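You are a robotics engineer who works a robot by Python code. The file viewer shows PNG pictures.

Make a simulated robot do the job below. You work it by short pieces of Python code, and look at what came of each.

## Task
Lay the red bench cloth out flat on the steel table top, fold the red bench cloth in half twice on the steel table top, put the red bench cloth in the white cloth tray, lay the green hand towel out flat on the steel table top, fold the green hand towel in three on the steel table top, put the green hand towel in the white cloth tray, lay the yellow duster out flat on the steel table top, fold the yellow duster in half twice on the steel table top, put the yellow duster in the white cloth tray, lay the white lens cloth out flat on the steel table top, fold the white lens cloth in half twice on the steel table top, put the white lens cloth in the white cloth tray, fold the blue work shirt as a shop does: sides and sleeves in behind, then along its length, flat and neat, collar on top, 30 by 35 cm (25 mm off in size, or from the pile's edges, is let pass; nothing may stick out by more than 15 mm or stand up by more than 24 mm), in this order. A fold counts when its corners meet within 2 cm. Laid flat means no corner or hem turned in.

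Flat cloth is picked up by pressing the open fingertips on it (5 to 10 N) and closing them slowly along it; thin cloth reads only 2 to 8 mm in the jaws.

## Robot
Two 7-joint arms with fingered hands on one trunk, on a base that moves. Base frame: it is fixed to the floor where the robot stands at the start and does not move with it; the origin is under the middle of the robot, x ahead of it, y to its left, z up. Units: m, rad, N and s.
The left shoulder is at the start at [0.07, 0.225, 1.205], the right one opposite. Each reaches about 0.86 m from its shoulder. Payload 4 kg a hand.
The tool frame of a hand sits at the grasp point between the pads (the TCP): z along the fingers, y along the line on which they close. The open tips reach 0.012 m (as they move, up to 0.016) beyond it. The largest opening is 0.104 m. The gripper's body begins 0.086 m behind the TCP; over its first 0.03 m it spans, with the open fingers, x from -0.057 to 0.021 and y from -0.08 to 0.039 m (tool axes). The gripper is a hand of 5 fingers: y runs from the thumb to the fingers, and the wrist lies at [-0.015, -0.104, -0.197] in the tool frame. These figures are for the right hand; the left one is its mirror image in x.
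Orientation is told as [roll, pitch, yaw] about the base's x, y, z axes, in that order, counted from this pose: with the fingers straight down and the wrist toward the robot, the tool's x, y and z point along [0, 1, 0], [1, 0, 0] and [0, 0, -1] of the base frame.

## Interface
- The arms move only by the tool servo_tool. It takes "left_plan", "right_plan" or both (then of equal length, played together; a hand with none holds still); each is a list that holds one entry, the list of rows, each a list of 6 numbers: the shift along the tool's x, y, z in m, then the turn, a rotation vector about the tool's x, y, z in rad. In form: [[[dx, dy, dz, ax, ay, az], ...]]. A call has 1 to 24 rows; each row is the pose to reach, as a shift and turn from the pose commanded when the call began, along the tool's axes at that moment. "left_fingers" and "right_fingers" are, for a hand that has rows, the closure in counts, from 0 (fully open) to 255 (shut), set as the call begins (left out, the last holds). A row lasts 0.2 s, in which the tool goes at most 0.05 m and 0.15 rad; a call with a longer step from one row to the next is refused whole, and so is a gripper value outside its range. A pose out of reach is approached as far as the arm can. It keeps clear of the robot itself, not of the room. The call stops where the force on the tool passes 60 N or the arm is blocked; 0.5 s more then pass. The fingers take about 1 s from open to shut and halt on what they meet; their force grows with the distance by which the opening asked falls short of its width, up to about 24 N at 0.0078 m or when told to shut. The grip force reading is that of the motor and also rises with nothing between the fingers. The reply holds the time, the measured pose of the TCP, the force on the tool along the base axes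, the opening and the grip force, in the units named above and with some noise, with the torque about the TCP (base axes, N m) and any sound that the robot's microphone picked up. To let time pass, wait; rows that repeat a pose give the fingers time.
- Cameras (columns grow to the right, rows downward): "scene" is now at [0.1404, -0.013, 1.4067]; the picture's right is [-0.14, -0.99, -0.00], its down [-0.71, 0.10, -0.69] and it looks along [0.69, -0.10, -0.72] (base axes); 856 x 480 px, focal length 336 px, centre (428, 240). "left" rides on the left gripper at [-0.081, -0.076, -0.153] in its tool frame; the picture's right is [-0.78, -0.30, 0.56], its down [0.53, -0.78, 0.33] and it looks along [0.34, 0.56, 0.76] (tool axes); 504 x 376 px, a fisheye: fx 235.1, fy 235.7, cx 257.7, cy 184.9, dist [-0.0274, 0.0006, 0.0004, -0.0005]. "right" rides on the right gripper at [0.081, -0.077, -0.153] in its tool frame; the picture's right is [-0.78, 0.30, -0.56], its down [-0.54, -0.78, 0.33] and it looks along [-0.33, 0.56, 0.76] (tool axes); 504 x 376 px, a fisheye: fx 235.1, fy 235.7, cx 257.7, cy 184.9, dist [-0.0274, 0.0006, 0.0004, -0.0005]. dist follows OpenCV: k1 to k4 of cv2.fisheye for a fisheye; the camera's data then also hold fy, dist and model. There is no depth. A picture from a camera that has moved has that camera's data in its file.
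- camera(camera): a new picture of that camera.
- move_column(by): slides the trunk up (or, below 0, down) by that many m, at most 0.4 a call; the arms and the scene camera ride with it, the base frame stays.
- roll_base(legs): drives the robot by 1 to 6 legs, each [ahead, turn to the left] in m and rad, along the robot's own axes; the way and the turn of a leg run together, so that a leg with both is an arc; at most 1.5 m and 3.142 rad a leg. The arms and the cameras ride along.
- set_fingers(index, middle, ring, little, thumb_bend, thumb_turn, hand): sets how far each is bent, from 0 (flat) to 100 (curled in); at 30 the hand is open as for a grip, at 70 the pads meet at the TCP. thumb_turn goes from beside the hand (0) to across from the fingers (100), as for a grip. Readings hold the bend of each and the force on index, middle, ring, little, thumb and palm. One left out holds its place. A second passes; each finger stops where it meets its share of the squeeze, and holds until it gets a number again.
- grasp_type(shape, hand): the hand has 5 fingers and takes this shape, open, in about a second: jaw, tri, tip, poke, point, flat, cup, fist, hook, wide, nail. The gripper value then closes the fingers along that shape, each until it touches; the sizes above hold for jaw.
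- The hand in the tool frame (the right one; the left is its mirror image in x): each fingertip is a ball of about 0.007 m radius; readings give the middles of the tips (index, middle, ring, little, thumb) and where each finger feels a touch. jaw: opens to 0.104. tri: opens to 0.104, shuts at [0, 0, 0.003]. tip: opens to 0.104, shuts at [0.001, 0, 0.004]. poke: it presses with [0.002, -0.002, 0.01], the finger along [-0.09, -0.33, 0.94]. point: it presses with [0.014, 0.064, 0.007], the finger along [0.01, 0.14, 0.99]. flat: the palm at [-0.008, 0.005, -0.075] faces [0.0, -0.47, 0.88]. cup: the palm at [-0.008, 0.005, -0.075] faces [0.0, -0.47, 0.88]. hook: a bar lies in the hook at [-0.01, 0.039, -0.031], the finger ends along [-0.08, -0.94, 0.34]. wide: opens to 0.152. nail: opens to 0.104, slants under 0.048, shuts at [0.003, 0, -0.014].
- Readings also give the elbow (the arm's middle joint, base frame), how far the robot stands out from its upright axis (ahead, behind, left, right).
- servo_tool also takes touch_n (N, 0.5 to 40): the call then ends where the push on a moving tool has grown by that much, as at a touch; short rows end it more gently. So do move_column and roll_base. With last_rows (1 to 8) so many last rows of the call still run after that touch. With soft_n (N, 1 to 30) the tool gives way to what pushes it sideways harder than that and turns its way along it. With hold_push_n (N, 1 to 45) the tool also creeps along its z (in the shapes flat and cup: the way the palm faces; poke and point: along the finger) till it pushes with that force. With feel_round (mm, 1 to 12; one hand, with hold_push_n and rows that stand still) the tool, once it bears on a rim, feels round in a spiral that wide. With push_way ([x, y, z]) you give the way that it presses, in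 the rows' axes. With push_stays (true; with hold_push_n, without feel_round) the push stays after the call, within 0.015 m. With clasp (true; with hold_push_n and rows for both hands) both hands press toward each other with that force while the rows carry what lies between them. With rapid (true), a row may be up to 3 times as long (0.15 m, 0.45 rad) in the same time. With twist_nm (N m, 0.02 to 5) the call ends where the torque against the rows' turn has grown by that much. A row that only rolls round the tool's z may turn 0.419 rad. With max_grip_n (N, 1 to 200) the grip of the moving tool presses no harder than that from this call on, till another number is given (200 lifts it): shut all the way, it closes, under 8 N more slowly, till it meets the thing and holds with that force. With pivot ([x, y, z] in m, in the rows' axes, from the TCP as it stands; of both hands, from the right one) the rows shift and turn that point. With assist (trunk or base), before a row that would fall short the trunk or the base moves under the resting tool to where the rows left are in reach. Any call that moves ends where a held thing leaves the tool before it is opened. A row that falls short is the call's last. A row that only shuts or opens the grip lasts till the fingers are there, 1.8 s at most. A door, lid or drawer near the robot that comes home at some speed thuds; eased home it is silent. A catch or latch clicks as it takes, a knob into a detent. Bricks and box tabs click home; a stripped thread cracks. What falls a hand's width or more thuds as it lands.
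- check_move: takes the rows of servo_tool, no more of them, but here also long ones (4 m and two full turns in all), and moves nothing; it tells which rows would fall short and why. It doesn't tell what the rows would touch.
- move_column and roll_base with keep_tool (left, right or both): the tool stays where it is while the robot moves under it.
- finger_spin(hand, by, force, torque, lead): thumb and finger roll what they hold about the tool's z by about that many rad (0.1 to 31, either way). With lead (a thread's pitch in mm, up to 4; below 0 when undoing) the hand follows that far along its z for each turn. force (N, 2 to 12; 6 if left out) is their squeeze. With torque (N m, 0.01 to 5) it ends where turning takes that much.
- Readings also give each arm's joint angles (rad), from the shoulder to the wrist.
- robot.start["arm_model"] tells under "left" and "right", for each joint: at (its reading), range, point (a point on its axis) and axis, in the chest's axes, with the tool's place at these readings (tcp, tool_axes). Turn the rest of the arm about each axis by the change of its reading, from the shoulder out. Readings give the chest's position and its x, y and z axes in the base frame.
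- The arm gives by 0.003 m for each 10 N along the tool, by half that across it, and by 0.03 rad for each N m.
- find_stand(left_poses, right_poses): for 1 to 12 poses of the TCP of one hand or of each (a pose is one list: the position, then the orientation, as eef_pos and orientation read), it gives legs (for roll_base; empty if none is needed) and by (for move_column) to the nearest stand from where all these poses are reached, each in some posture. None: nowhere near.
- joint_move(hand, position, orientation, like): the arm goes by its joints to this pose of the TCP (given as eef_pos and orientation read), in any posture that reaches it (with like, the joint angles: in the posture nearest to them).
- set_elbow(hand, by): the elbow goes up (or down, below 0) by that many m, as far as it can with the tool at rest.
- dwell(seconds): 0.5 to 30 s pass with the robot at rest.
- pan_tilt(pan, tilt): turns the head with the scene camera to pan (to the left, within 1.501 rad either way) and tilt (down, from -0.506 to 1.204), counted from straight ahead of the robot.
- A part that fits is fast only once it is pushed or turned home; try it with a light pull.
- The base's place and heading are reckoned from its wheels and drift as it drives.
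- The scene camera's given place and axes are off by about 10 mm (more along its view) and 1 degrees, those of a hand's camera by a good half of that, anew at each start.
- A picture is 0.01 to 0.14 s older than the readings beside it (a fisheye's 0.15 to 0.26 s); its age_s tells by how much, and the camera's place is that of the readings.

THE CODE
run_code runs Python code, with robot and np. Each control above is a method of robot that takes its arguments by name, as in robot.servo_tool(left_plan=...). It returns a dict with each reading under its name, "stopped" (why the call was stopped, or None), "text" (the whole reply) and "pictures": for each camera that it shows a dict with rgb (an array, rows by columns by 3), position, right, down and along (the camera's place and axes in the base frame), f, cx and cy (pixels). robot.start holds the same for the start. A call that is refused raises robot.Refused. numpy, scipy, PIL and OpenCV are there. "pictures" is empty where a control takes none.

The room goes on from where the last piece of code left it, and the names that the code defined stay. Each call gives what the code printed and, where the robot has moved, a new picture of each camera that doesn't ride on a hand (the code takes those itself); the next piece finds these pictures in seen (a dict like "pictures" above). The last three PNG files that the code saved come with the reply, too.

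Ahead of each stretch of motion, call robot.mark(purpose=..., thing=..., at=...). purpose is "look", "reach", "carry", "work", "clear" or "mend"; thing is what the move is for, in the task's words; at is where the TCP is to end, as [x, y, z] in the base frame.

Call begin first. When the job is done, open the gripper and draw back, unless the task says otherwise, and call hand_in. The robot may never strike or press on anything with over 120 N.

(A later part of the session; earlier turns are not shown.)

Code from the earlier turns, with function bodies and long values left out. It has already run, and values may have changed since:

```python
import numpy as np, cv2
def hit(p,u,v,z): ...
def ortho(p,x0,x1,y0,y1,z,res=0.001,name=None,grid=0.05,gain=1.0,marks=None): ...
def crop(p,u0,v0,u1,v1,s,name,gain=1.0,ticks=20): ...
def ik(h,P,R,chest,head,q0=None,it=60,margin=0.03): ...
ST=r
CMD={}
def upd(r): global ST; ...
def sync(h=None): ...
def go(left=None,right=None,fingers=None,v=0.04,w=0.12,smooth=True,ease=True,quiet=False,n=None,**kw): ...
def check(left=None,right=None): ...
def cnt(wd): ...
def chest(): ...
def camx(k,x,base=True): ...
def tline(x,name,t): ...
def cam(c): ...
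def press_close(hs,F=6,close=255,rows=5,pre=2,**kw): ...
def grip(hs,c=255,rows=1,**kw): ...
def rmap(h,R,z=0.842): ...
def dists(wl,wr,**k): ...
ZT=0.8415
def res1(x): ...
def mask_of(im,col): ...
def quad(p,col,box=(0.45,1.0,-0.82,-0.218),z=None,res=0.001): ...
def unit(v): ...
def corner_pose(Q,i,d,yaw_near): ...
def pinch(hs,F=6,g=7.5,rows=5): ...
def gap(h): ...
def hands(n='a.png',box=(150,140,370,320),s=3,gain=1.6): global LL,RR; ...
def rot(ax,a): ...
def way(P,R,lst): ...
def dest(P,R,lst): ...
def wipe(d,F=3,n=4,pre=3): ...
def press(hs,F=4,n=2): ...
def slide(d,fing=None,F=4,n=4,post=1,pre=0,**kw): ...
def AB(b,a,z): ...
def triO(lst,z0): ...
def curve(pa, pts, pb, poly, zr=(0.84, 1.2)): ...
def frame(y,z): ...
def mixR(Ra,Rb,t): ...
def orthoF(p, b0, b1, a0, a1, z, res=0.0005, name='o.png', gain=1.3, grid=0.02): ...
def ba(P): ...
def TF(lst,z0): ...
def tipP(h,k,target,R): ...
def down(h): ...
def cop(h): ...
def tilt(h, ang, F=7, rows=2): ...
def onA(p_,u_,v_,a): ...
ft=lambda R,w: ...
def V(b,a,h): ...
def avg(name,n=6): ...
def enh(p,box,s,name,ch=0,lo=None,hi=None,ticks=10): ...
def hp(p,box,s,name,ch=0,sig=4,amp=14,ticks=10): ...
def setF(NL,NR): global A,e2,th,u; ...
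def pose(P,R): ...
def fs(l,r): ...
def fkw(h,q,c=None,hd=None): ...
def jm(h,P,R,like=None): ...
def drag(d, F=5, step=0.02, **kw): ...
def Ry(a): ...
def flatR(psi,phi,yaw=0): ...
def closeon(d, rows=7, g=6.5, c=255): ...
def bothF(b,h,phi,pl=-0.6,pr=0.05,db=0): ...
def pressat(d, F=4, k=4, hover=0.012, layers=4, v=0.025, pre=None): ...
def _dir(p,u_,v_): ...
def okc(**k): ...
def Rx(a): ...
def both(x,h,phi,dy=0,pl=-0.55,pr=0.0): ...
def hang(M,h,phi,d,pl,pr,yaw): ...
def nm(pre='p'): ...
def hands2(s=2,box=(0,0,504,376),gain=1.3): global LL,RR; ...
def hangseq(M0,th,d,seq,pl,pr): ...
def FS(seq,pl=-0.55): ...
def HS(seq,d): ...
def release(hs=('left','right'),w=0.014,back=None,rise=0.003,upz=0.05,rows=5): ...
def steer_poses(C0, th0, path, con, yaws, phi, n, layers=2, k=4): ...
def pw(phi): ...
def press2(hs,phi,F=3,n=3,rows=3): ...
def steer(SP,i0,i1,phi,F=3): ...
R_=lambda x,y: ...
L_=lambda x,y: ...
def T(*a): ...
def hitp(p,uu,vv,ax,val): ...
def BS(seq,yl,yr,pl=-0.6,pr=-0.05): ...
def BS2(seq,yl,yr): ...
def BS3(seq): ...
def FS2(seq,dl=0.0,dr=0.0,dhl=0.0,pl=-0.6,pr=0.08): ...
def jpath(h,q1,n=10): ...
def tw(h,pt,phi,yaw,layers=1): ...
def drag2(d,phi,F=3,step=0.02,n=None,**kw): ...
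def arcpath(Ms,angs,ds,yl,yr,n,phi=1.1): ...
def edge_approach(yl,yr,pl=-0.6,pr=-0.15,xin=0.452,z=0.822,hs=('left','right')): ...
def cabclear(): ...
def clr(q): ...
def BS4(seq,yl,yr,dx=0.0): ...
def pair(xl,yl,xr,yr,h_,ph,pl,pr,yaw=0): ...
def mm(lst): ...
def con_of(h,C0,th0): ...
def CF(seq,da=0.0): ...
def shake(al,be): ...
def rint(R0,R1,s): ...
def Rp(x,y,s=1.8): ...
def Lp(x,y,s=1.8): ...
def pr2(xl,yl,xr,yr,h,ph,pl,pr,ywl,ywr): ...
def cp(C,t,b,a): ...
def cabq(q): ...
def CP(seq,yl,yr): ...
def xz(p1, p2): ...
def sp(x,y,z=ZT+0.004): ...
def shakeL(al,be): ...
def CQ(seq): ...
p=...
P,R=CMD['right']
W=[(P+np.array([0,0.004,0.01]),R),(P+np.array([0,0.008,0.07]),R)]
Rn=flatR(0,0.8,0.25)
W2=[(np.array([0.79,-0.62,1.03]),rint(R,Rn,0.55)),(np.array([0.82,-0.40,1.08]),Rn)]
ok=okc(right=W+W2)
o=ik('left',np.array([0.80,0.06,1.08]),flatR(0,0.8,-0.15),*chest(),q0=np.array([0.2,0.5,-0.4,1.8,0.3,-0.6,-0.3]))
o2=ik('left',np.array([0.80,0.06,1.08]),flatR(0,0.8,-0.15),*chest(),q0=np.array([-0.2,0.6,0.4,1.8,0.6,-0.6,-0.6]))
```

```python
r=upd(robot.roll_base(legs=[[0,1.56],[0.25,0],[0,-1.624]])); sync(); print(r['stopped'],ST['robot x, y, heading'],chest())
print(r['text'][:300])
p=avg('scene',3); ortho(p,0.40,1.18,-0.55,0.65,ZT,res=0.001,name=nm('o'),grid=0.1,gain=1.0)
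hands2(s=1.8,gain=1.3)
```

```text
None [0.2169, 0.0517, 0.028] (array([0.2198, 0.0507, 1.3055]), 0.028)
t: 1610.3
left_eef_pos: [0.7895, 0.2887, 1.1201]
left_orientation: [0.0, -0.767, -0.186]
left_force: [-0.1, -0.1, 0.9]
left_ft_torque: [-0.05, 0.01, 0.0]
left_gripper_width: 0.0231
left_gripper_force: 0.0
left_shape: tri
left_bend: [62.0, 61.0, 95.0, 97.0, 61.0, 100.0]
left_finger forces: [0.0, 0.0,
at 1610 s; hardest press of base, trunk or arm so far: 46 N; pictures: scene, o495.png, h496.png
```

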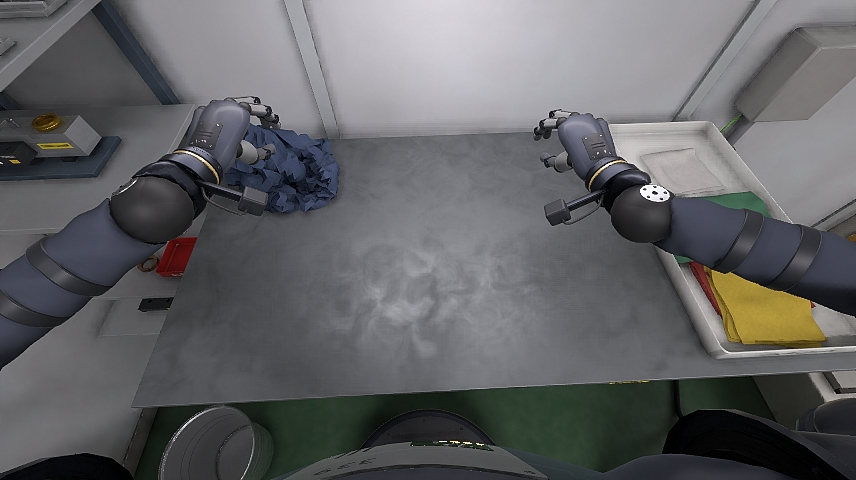

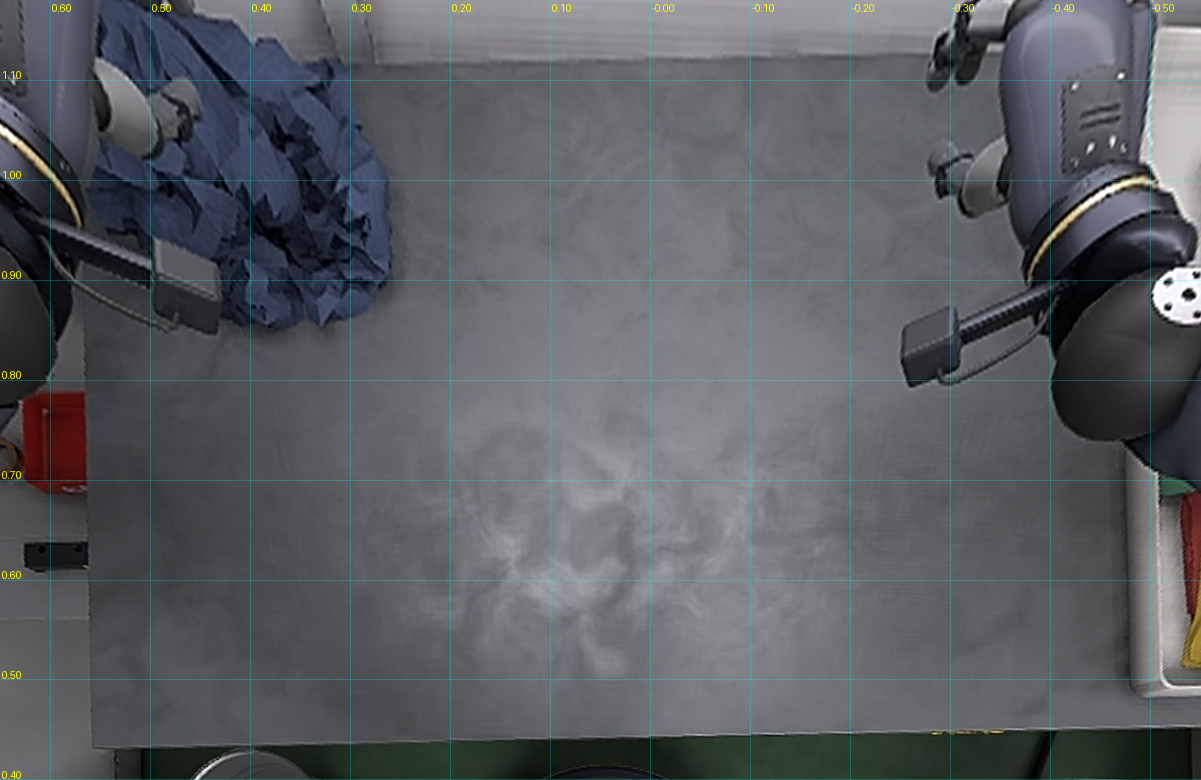

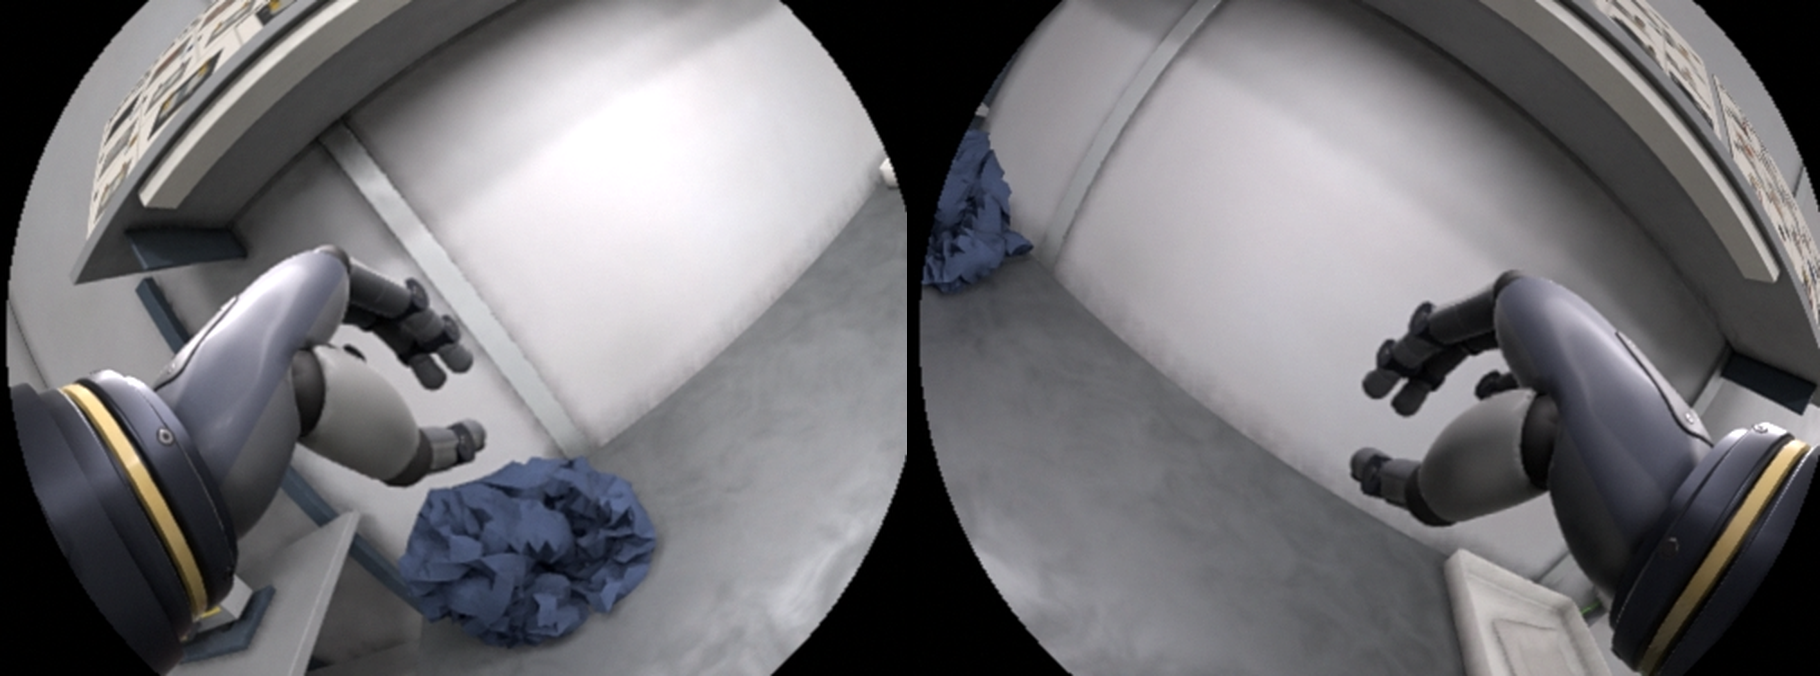

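```python
LL=avg('left',6); crop(LL,215,245,375,370,8,nm('c'),gain=2.2,ticks=10)
p=avg('scene',6); crop(p,215,115,350,220,9,nm('c'),gain=2.0,ticks=10)
```

```text
at 1610 s; hardest press of base, trunk or arm so far: 46 N; pictures: c497.png, c498.png
```

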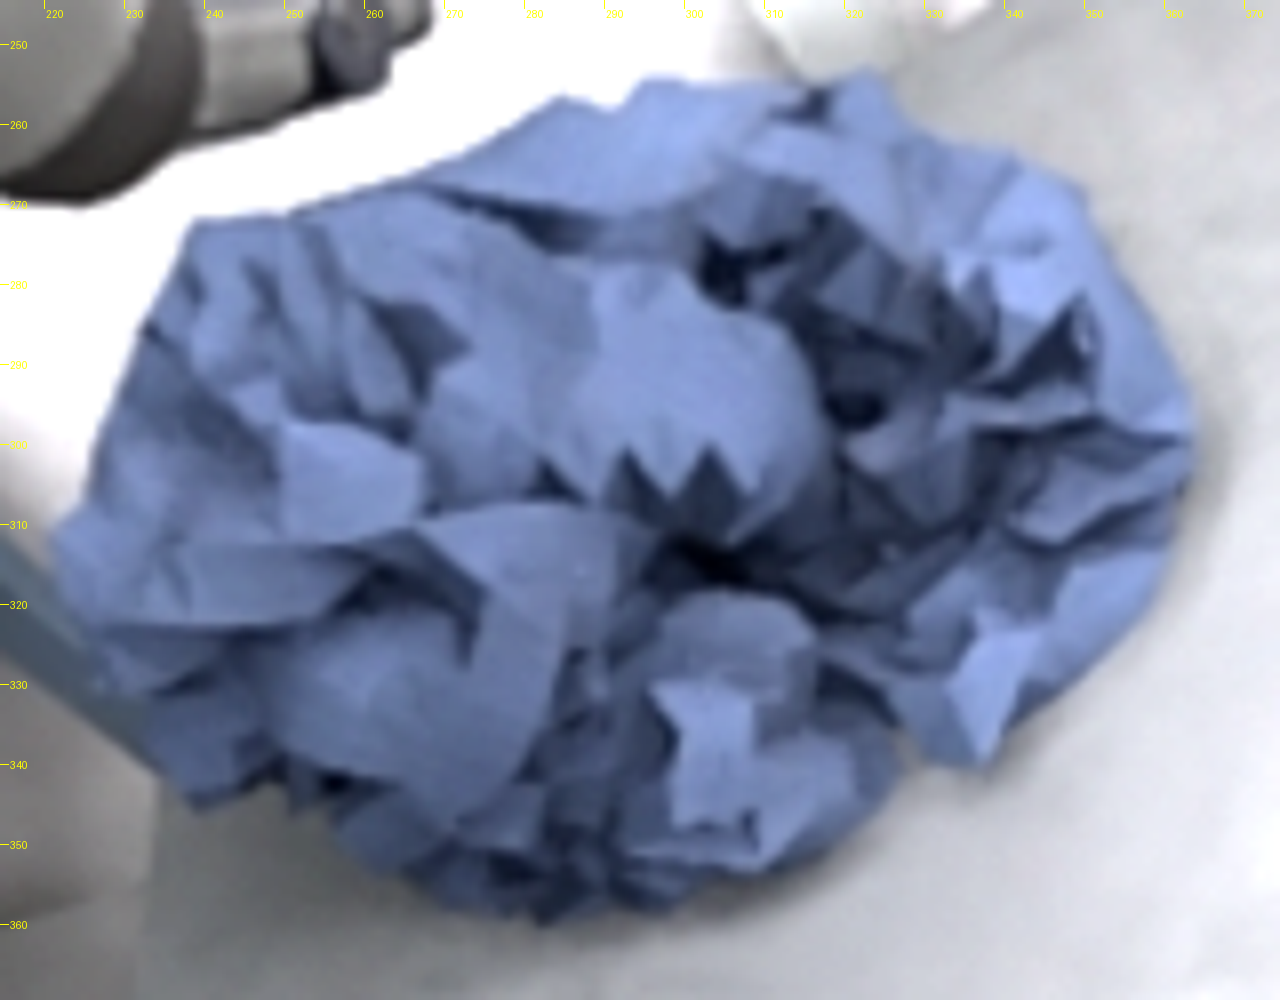

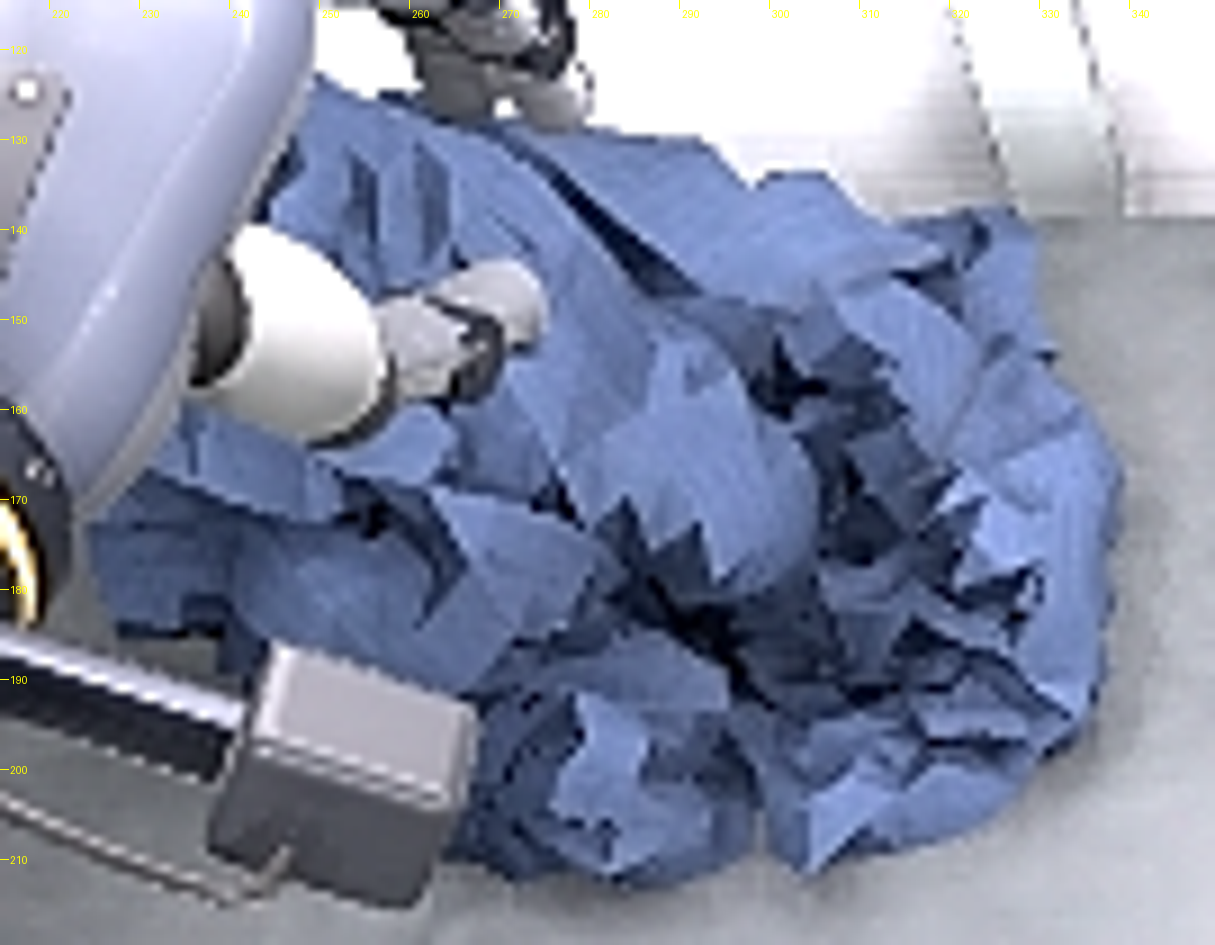

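```python
print(T((LL,268,310),(p,263,169.5)),T((LL,291,309),(p,281,175)),T((LL,273,328),(p,261.5,184)),T((LL,297,278),(p,291,153)),T((LL,296,330),(p,278.5,192)))
W=[(np.array([0.90,0.40,1.07]),flatR(0,1.3,0.1))]
if okc(left=W):
    go(left=W,fingers={'left':cnt(0.06)})
    LL=avg('left',5); crop(LL,170,130,400,340,5,nm('c'),gain=2.0,ticks=10)
```

```text
[0.8906 0.3951 0.9489] [0.0011, 0.0011]
[0.9174 0.3773 0.904 ] [0.001, 0.001]
[0.8662 0.4006 0.9286] [0.0008, 0.0008]
[0.9449 0.3415 0.9426] [0.0035, 0.0035]
[0.8958 0.3915 0.8688] [0.0009, 0.0009]
[0.8906 0.3951 0.9489] [0.9174 0.3773 0.904 ] [0.8662 0.4006 0.9286] [0.9449 0.3415 0.9426] [0.8958 0.3915 0.8688]
left p [0.9015, 0.4024, 1.0681] o [-0.004, -0.271, 0.102] F [-1.2, -0.4, 0.6] w 0.0586 gf 0.0 ff [0.1, 0.0, 0.0, 0.0, 0.1, 0.0] el [0.4671, 0.5223, 1.1788]
t 1612.1 stopped None
at 1612 s; hardest press of base, trunk or arm so far: 46 N; pictures: scene, c499.png
```

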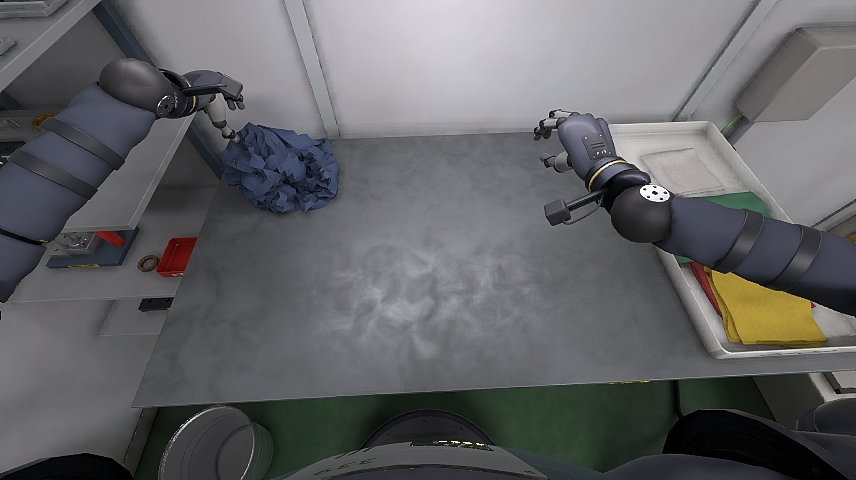

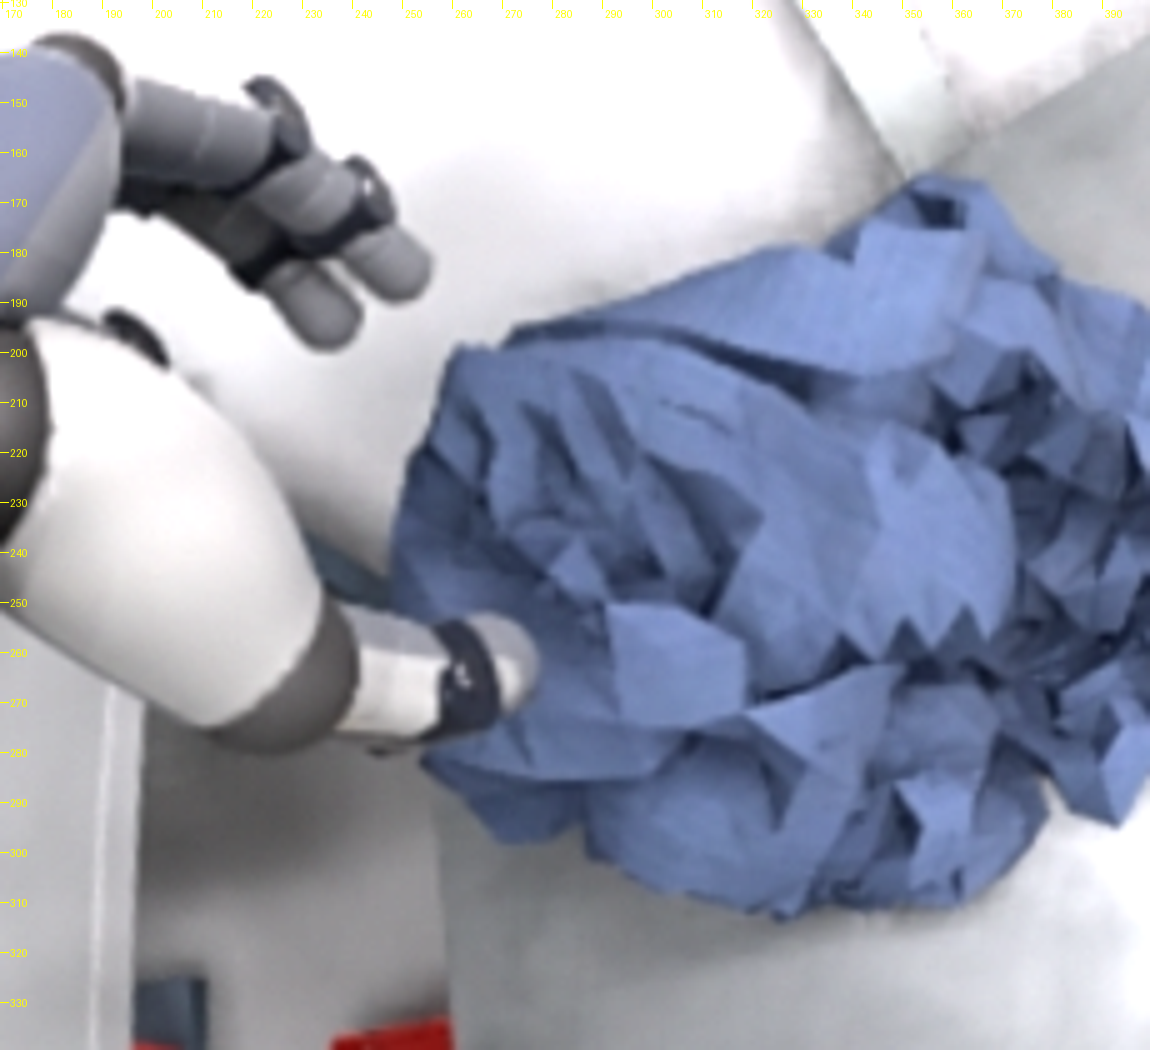

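```python
p=avg('scene',6); crop(p,215,115,350,220,9,nm('c'),gain=2.0,ticks=10)
print(T((LL,319.5,271.5),(p,263,169.5)),T((LL,349,262.5),(p,281,175)),T((LL,325,297),(p,261.5,184)),T((LL,347,214),(p,291,153)))
```

```text
[0.8851 0.3931 0.9534] [0.0021, 0.0021]
[0.8916 0.3634 0.9285] [0.0012, 0.0012]
[0.8578 0.3978 0.9368] [0.003, 0.003]
[0.9473 0.3453 0.9432] [0.0001, 0.0001]
[0.8851 0.3931 0.9534] [0.8916 0.3634 0.9285] [0.8578 0.3978 0.9368] [0.9473 0.3453 0.9432]
at 1612 s; hardest press of base, trunk or arm so far: 46 N; pictures: c500.png
```

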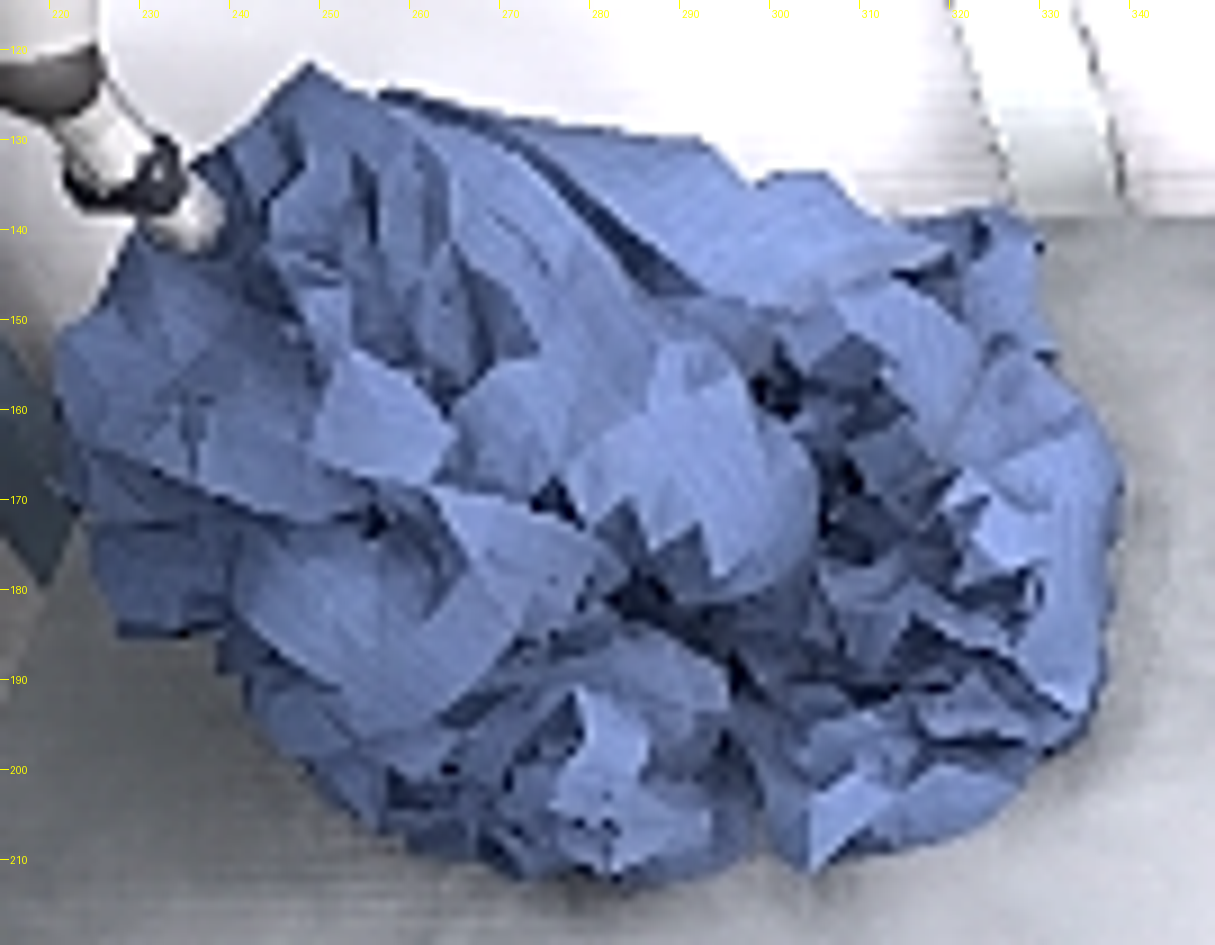

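```python
Rg=flatR(0,1.25,0.0)
W=[(np.array([0.882,0.39,0.98]),Rg),(np.array([0.88,0.387,0.925]),Rg)]
robot.mark(purpose='reach',thing='blue work shirt',at=[0.88,0.387,0.925])
if okc(left=W):
    go(left=W,v=0.025)
    LL=cam('left'); crop(LL,150,110,400,330,4,nm('c'),gain=2.0,ticks=10)
    closeon({'left':[(0.88,0.387,0.926)]},rows=8,g=12)
    LL=cam('left'); crop(LL,150,110,400,330,4,nm('c'),gain=2.0,ticks=10)
```

```text
left p [0.8815, 0.3874, 0.925] o [-0.005, -0.322, 0.004] F [-0.6, -0.2, 0.6] w 0.0586 gf 0.1 ff [0.0, 0.1, 0.1, 0.0, 0.0, 0.0] el [0.4303, 0.5127, 1.1239]
t 1614.0 stopped None 
left p [0.8803, 0.3873, 0.9268] o [-0.005, -0.322, 0.004] F [-0.1, 0.0, 1.1] w 0.0 gf 7.6 ff [0.0, 0.0, 0.1, 0.1, 0.0, 0.0] el [0.4286, 0.5152, 1.1247]
t 1617.0 stopped None 
left gap [0.0174, 0.0182]
at 1618 s; hardest press of base, trunk or arm so far: 46 N; pictures: scene, c501.png, c502.png
```

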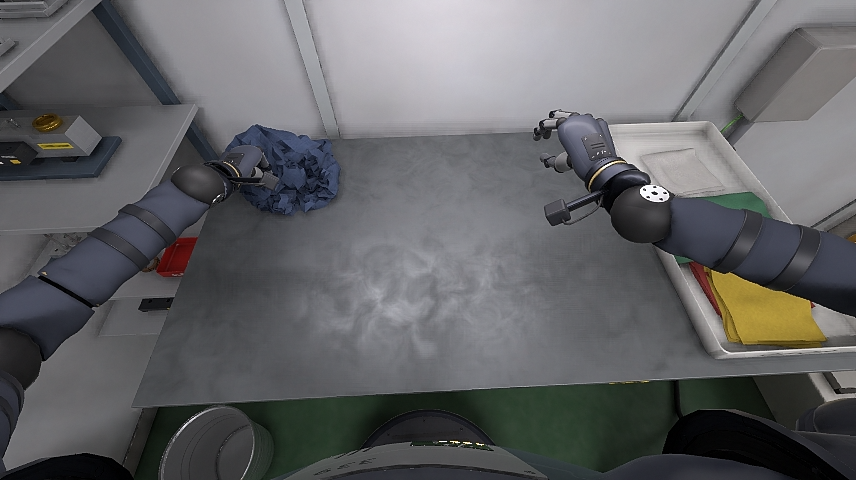

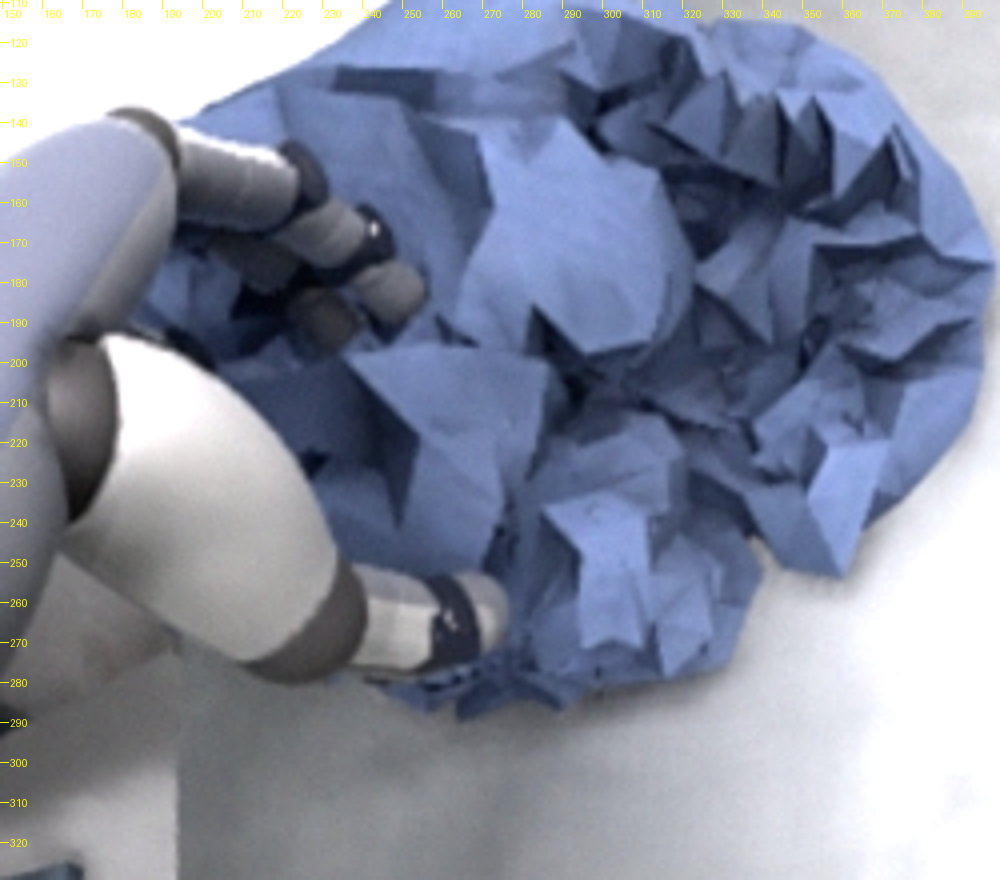

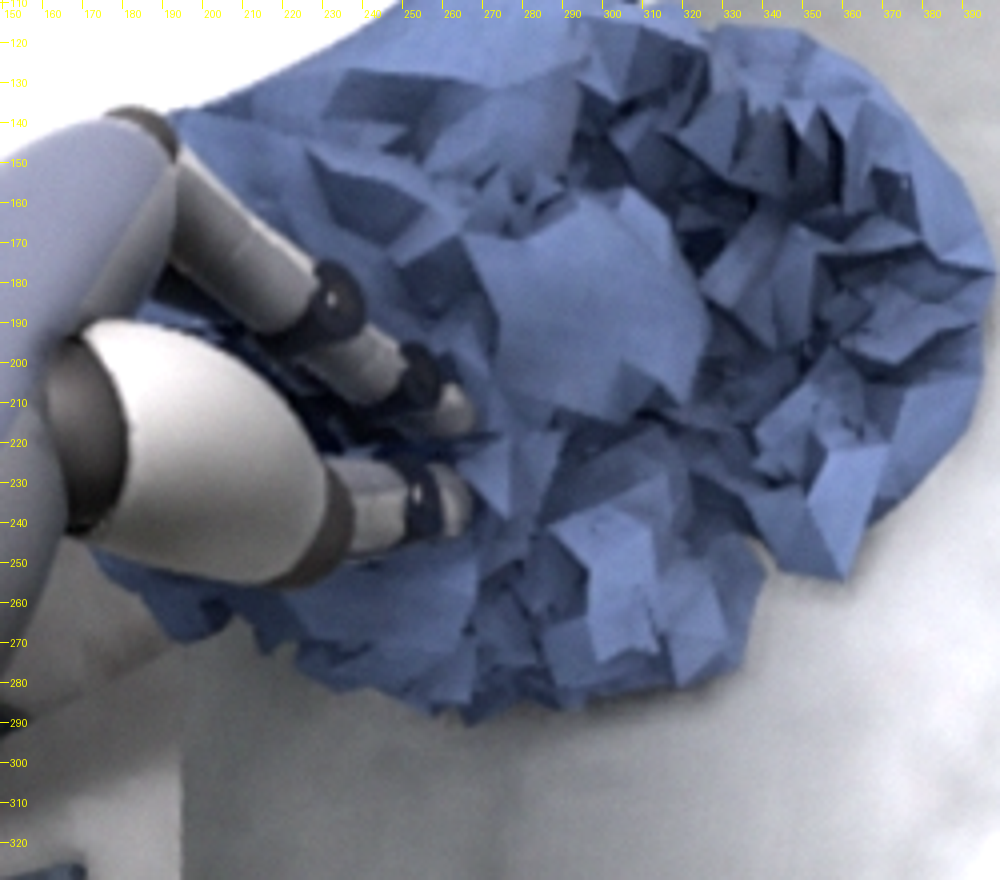

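```python
robot.mark(purpose='work',thing='blue work shirt',at=[0.76,0.12,1.55])
W=[(np.array([0.865,0.36,1.05]),flatR(0,1.1,-0.05)),(np.array([0.81,0.25,1.27]),flatR(0,0.8,-0.25)),(np.array([0.77,0.13,1.52]),flatR(0,0.45,-0.45))]
if okc(left=W):
    go(left=W,v=0.04); print(gap('left'))
    hands2(s=1.8,gain=1.5)
else: check(left=W)
```

```text
left p [0.7716, 0.1272, 1.5184] o [0.002, -1.119, -0.452] F [-0.7, -0.8, -2.6] w 0.0 gf 12.4 ff [0.0, 0.0, 0.0, 0.0, 0.0, 0.0] el [0.5608, 0.4526, 1.2892]
t 1622.3 stopped None 
[0.0167, 0.0166]
at 1624 s; hardest press of base, trunk or arm so far: 46 N; pictures: scene, h503.png
```

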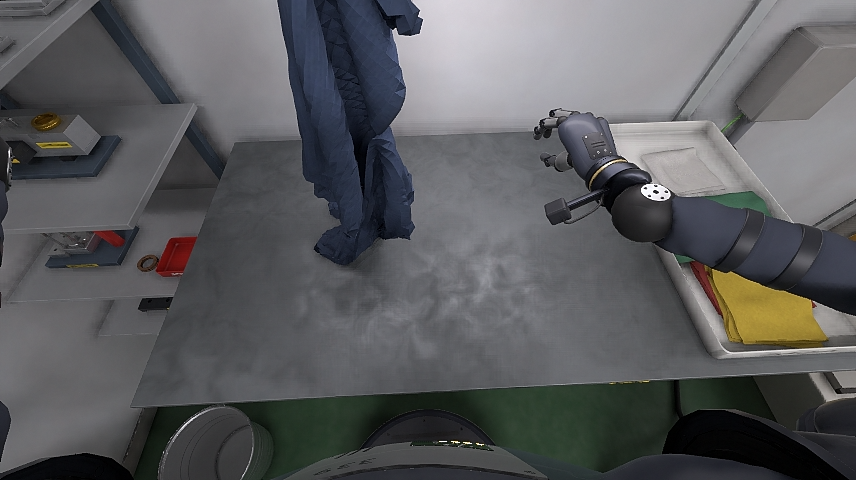

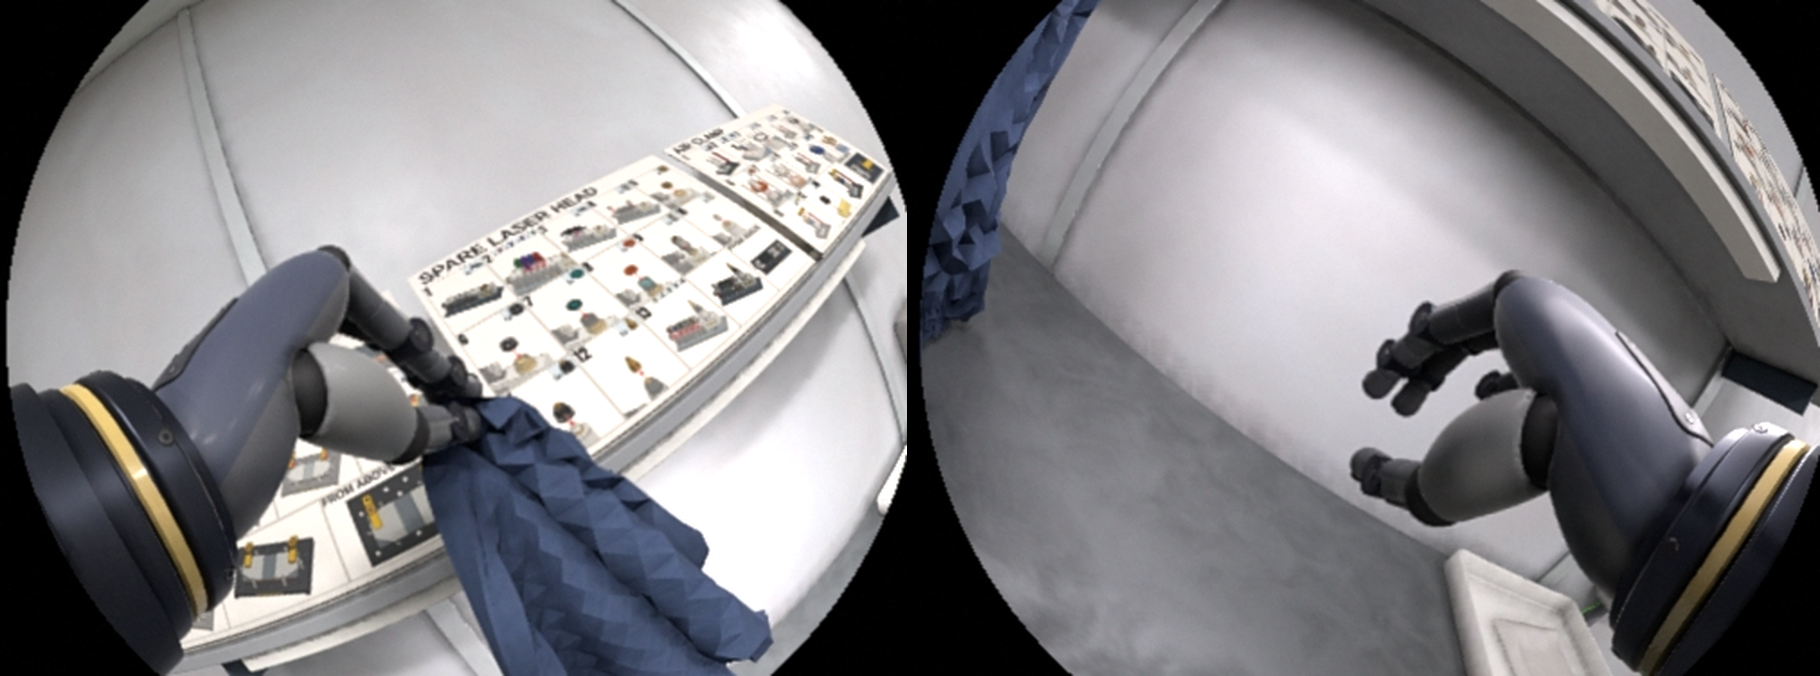

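```python
r=upd(robot.move_column(by=0.12)); sync(); print(chest())
robot.mark(purpose='look',thing='blue work shirt',at=[0.70,-0.25,1.25])
WR=[(np.array([0.72,-0.22,1.25]),shake(1.1,0.1))]
if okc(right=WR): go(right=WR)
else: check(right=WR)
upd(robot.pan_tilt(pan=0.12,tilt=0.72))
p=avg('scene',3); crop(p,250,0,600,480,2,nm('c'),gain=1.8)
RR=avg('right',3); crop(RR,0,0,504,376,3,nm('c'),gain=1.8)
print(ST['left_force'],CMD['left'][0])
```

```text
(array([0.2194, 0.0511, 1.4229]), 0.028)
right p [0.7197, -0.222, 1.2515] o [1.467, 0.0, -0.474] F [0.1, 0.7, 0.6] w 0.0211 gf 0.1 ff [0.1, 0.0, 0.0, 0.1, 0.0, 0.0] el [0.2509, -0.4713, 1.2895]
t 1632.4 stopped None 
[0.0, 0.2, -3.0] [0.7708 0.1278 1.6372]
at 1634 s; hardest press of base, trunk or arm so far: 46 N; pictures: scene, c504.png, c505.png
```

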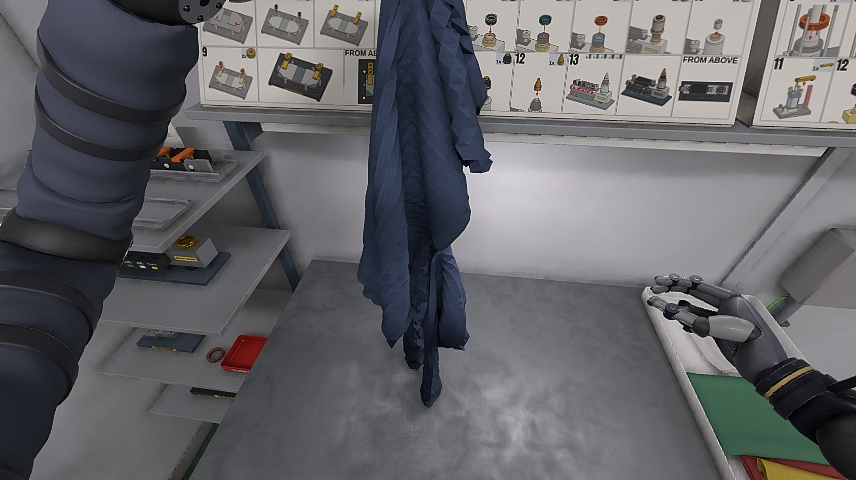

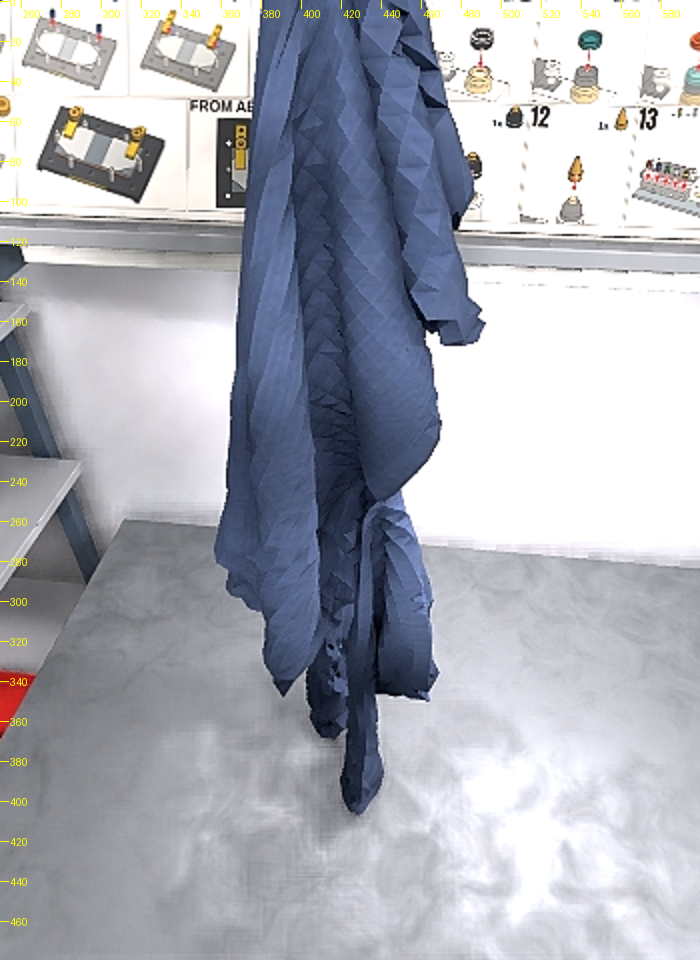

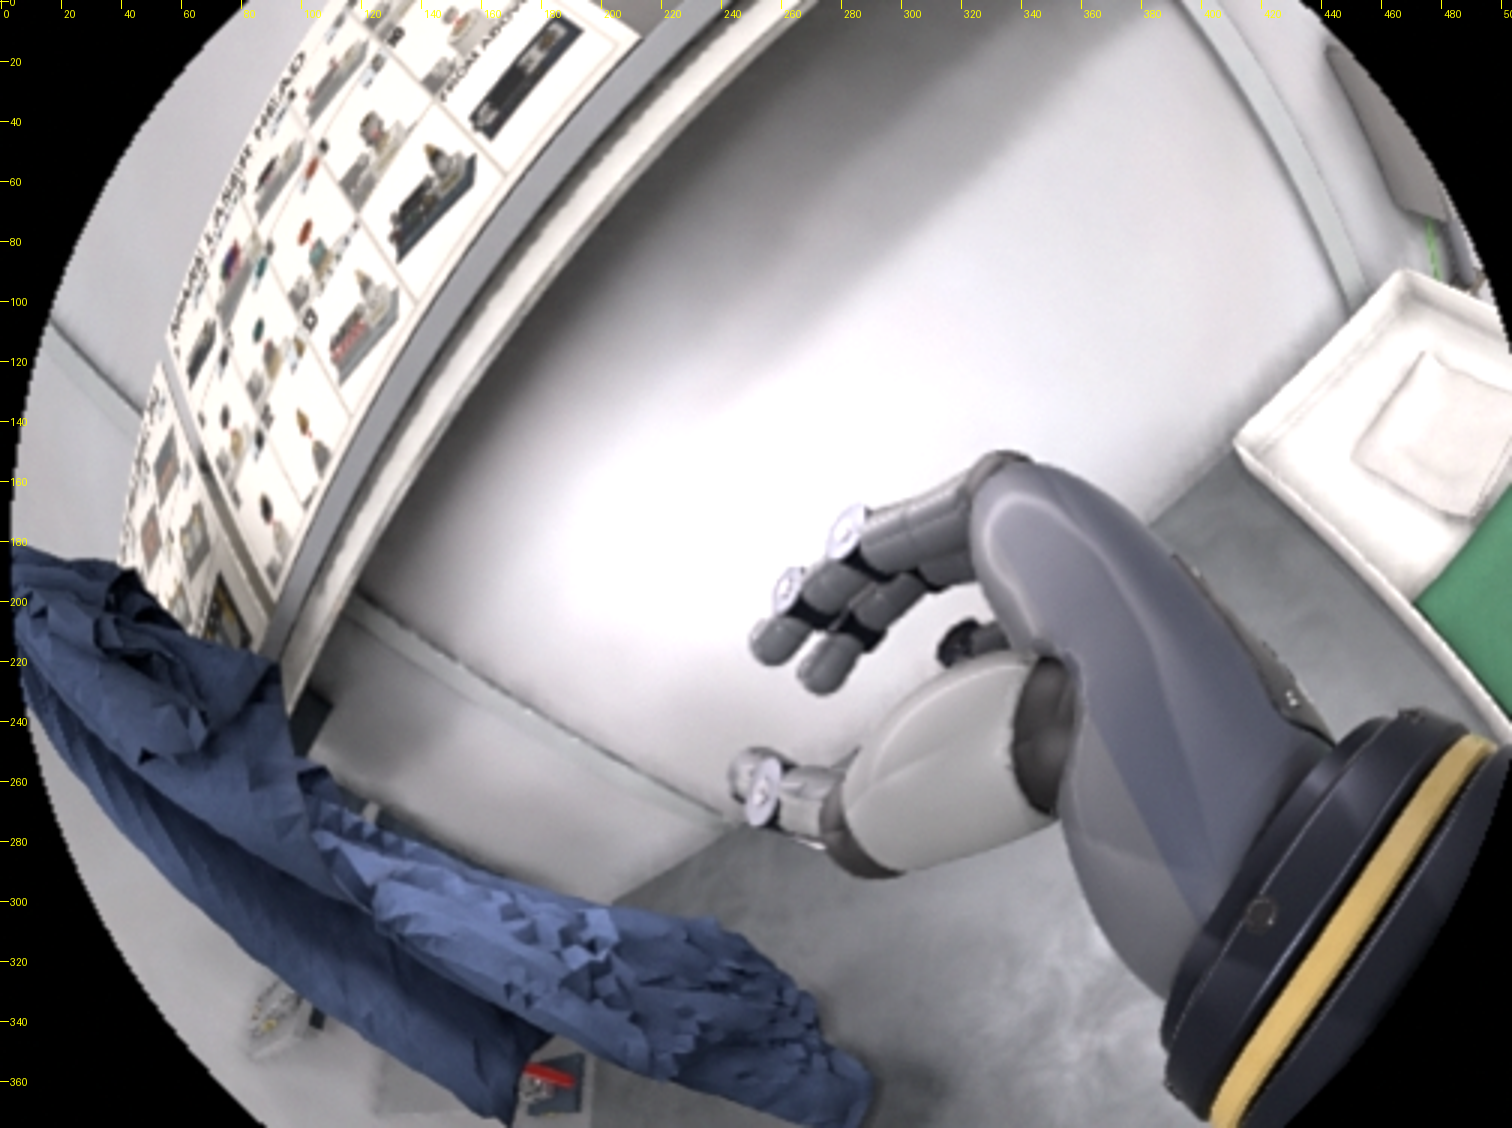

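```python
p=avg('scene',6); crop(p,340,220,500,420,6,nm('c'),gain=2.6,ticks=10); crop(p,345,0,510,260,4,nm('c'),gain=2.6,ticks=10)
RR=avg('right',6); crop(RR,0,170,300,376,5,nm('c'),gain=2.6,ticks=10)
```

```text
at 1634 s; hardest press of base, trunk or arm so far: 46 N; pictures: c506.png, c507.png, c508.png
```

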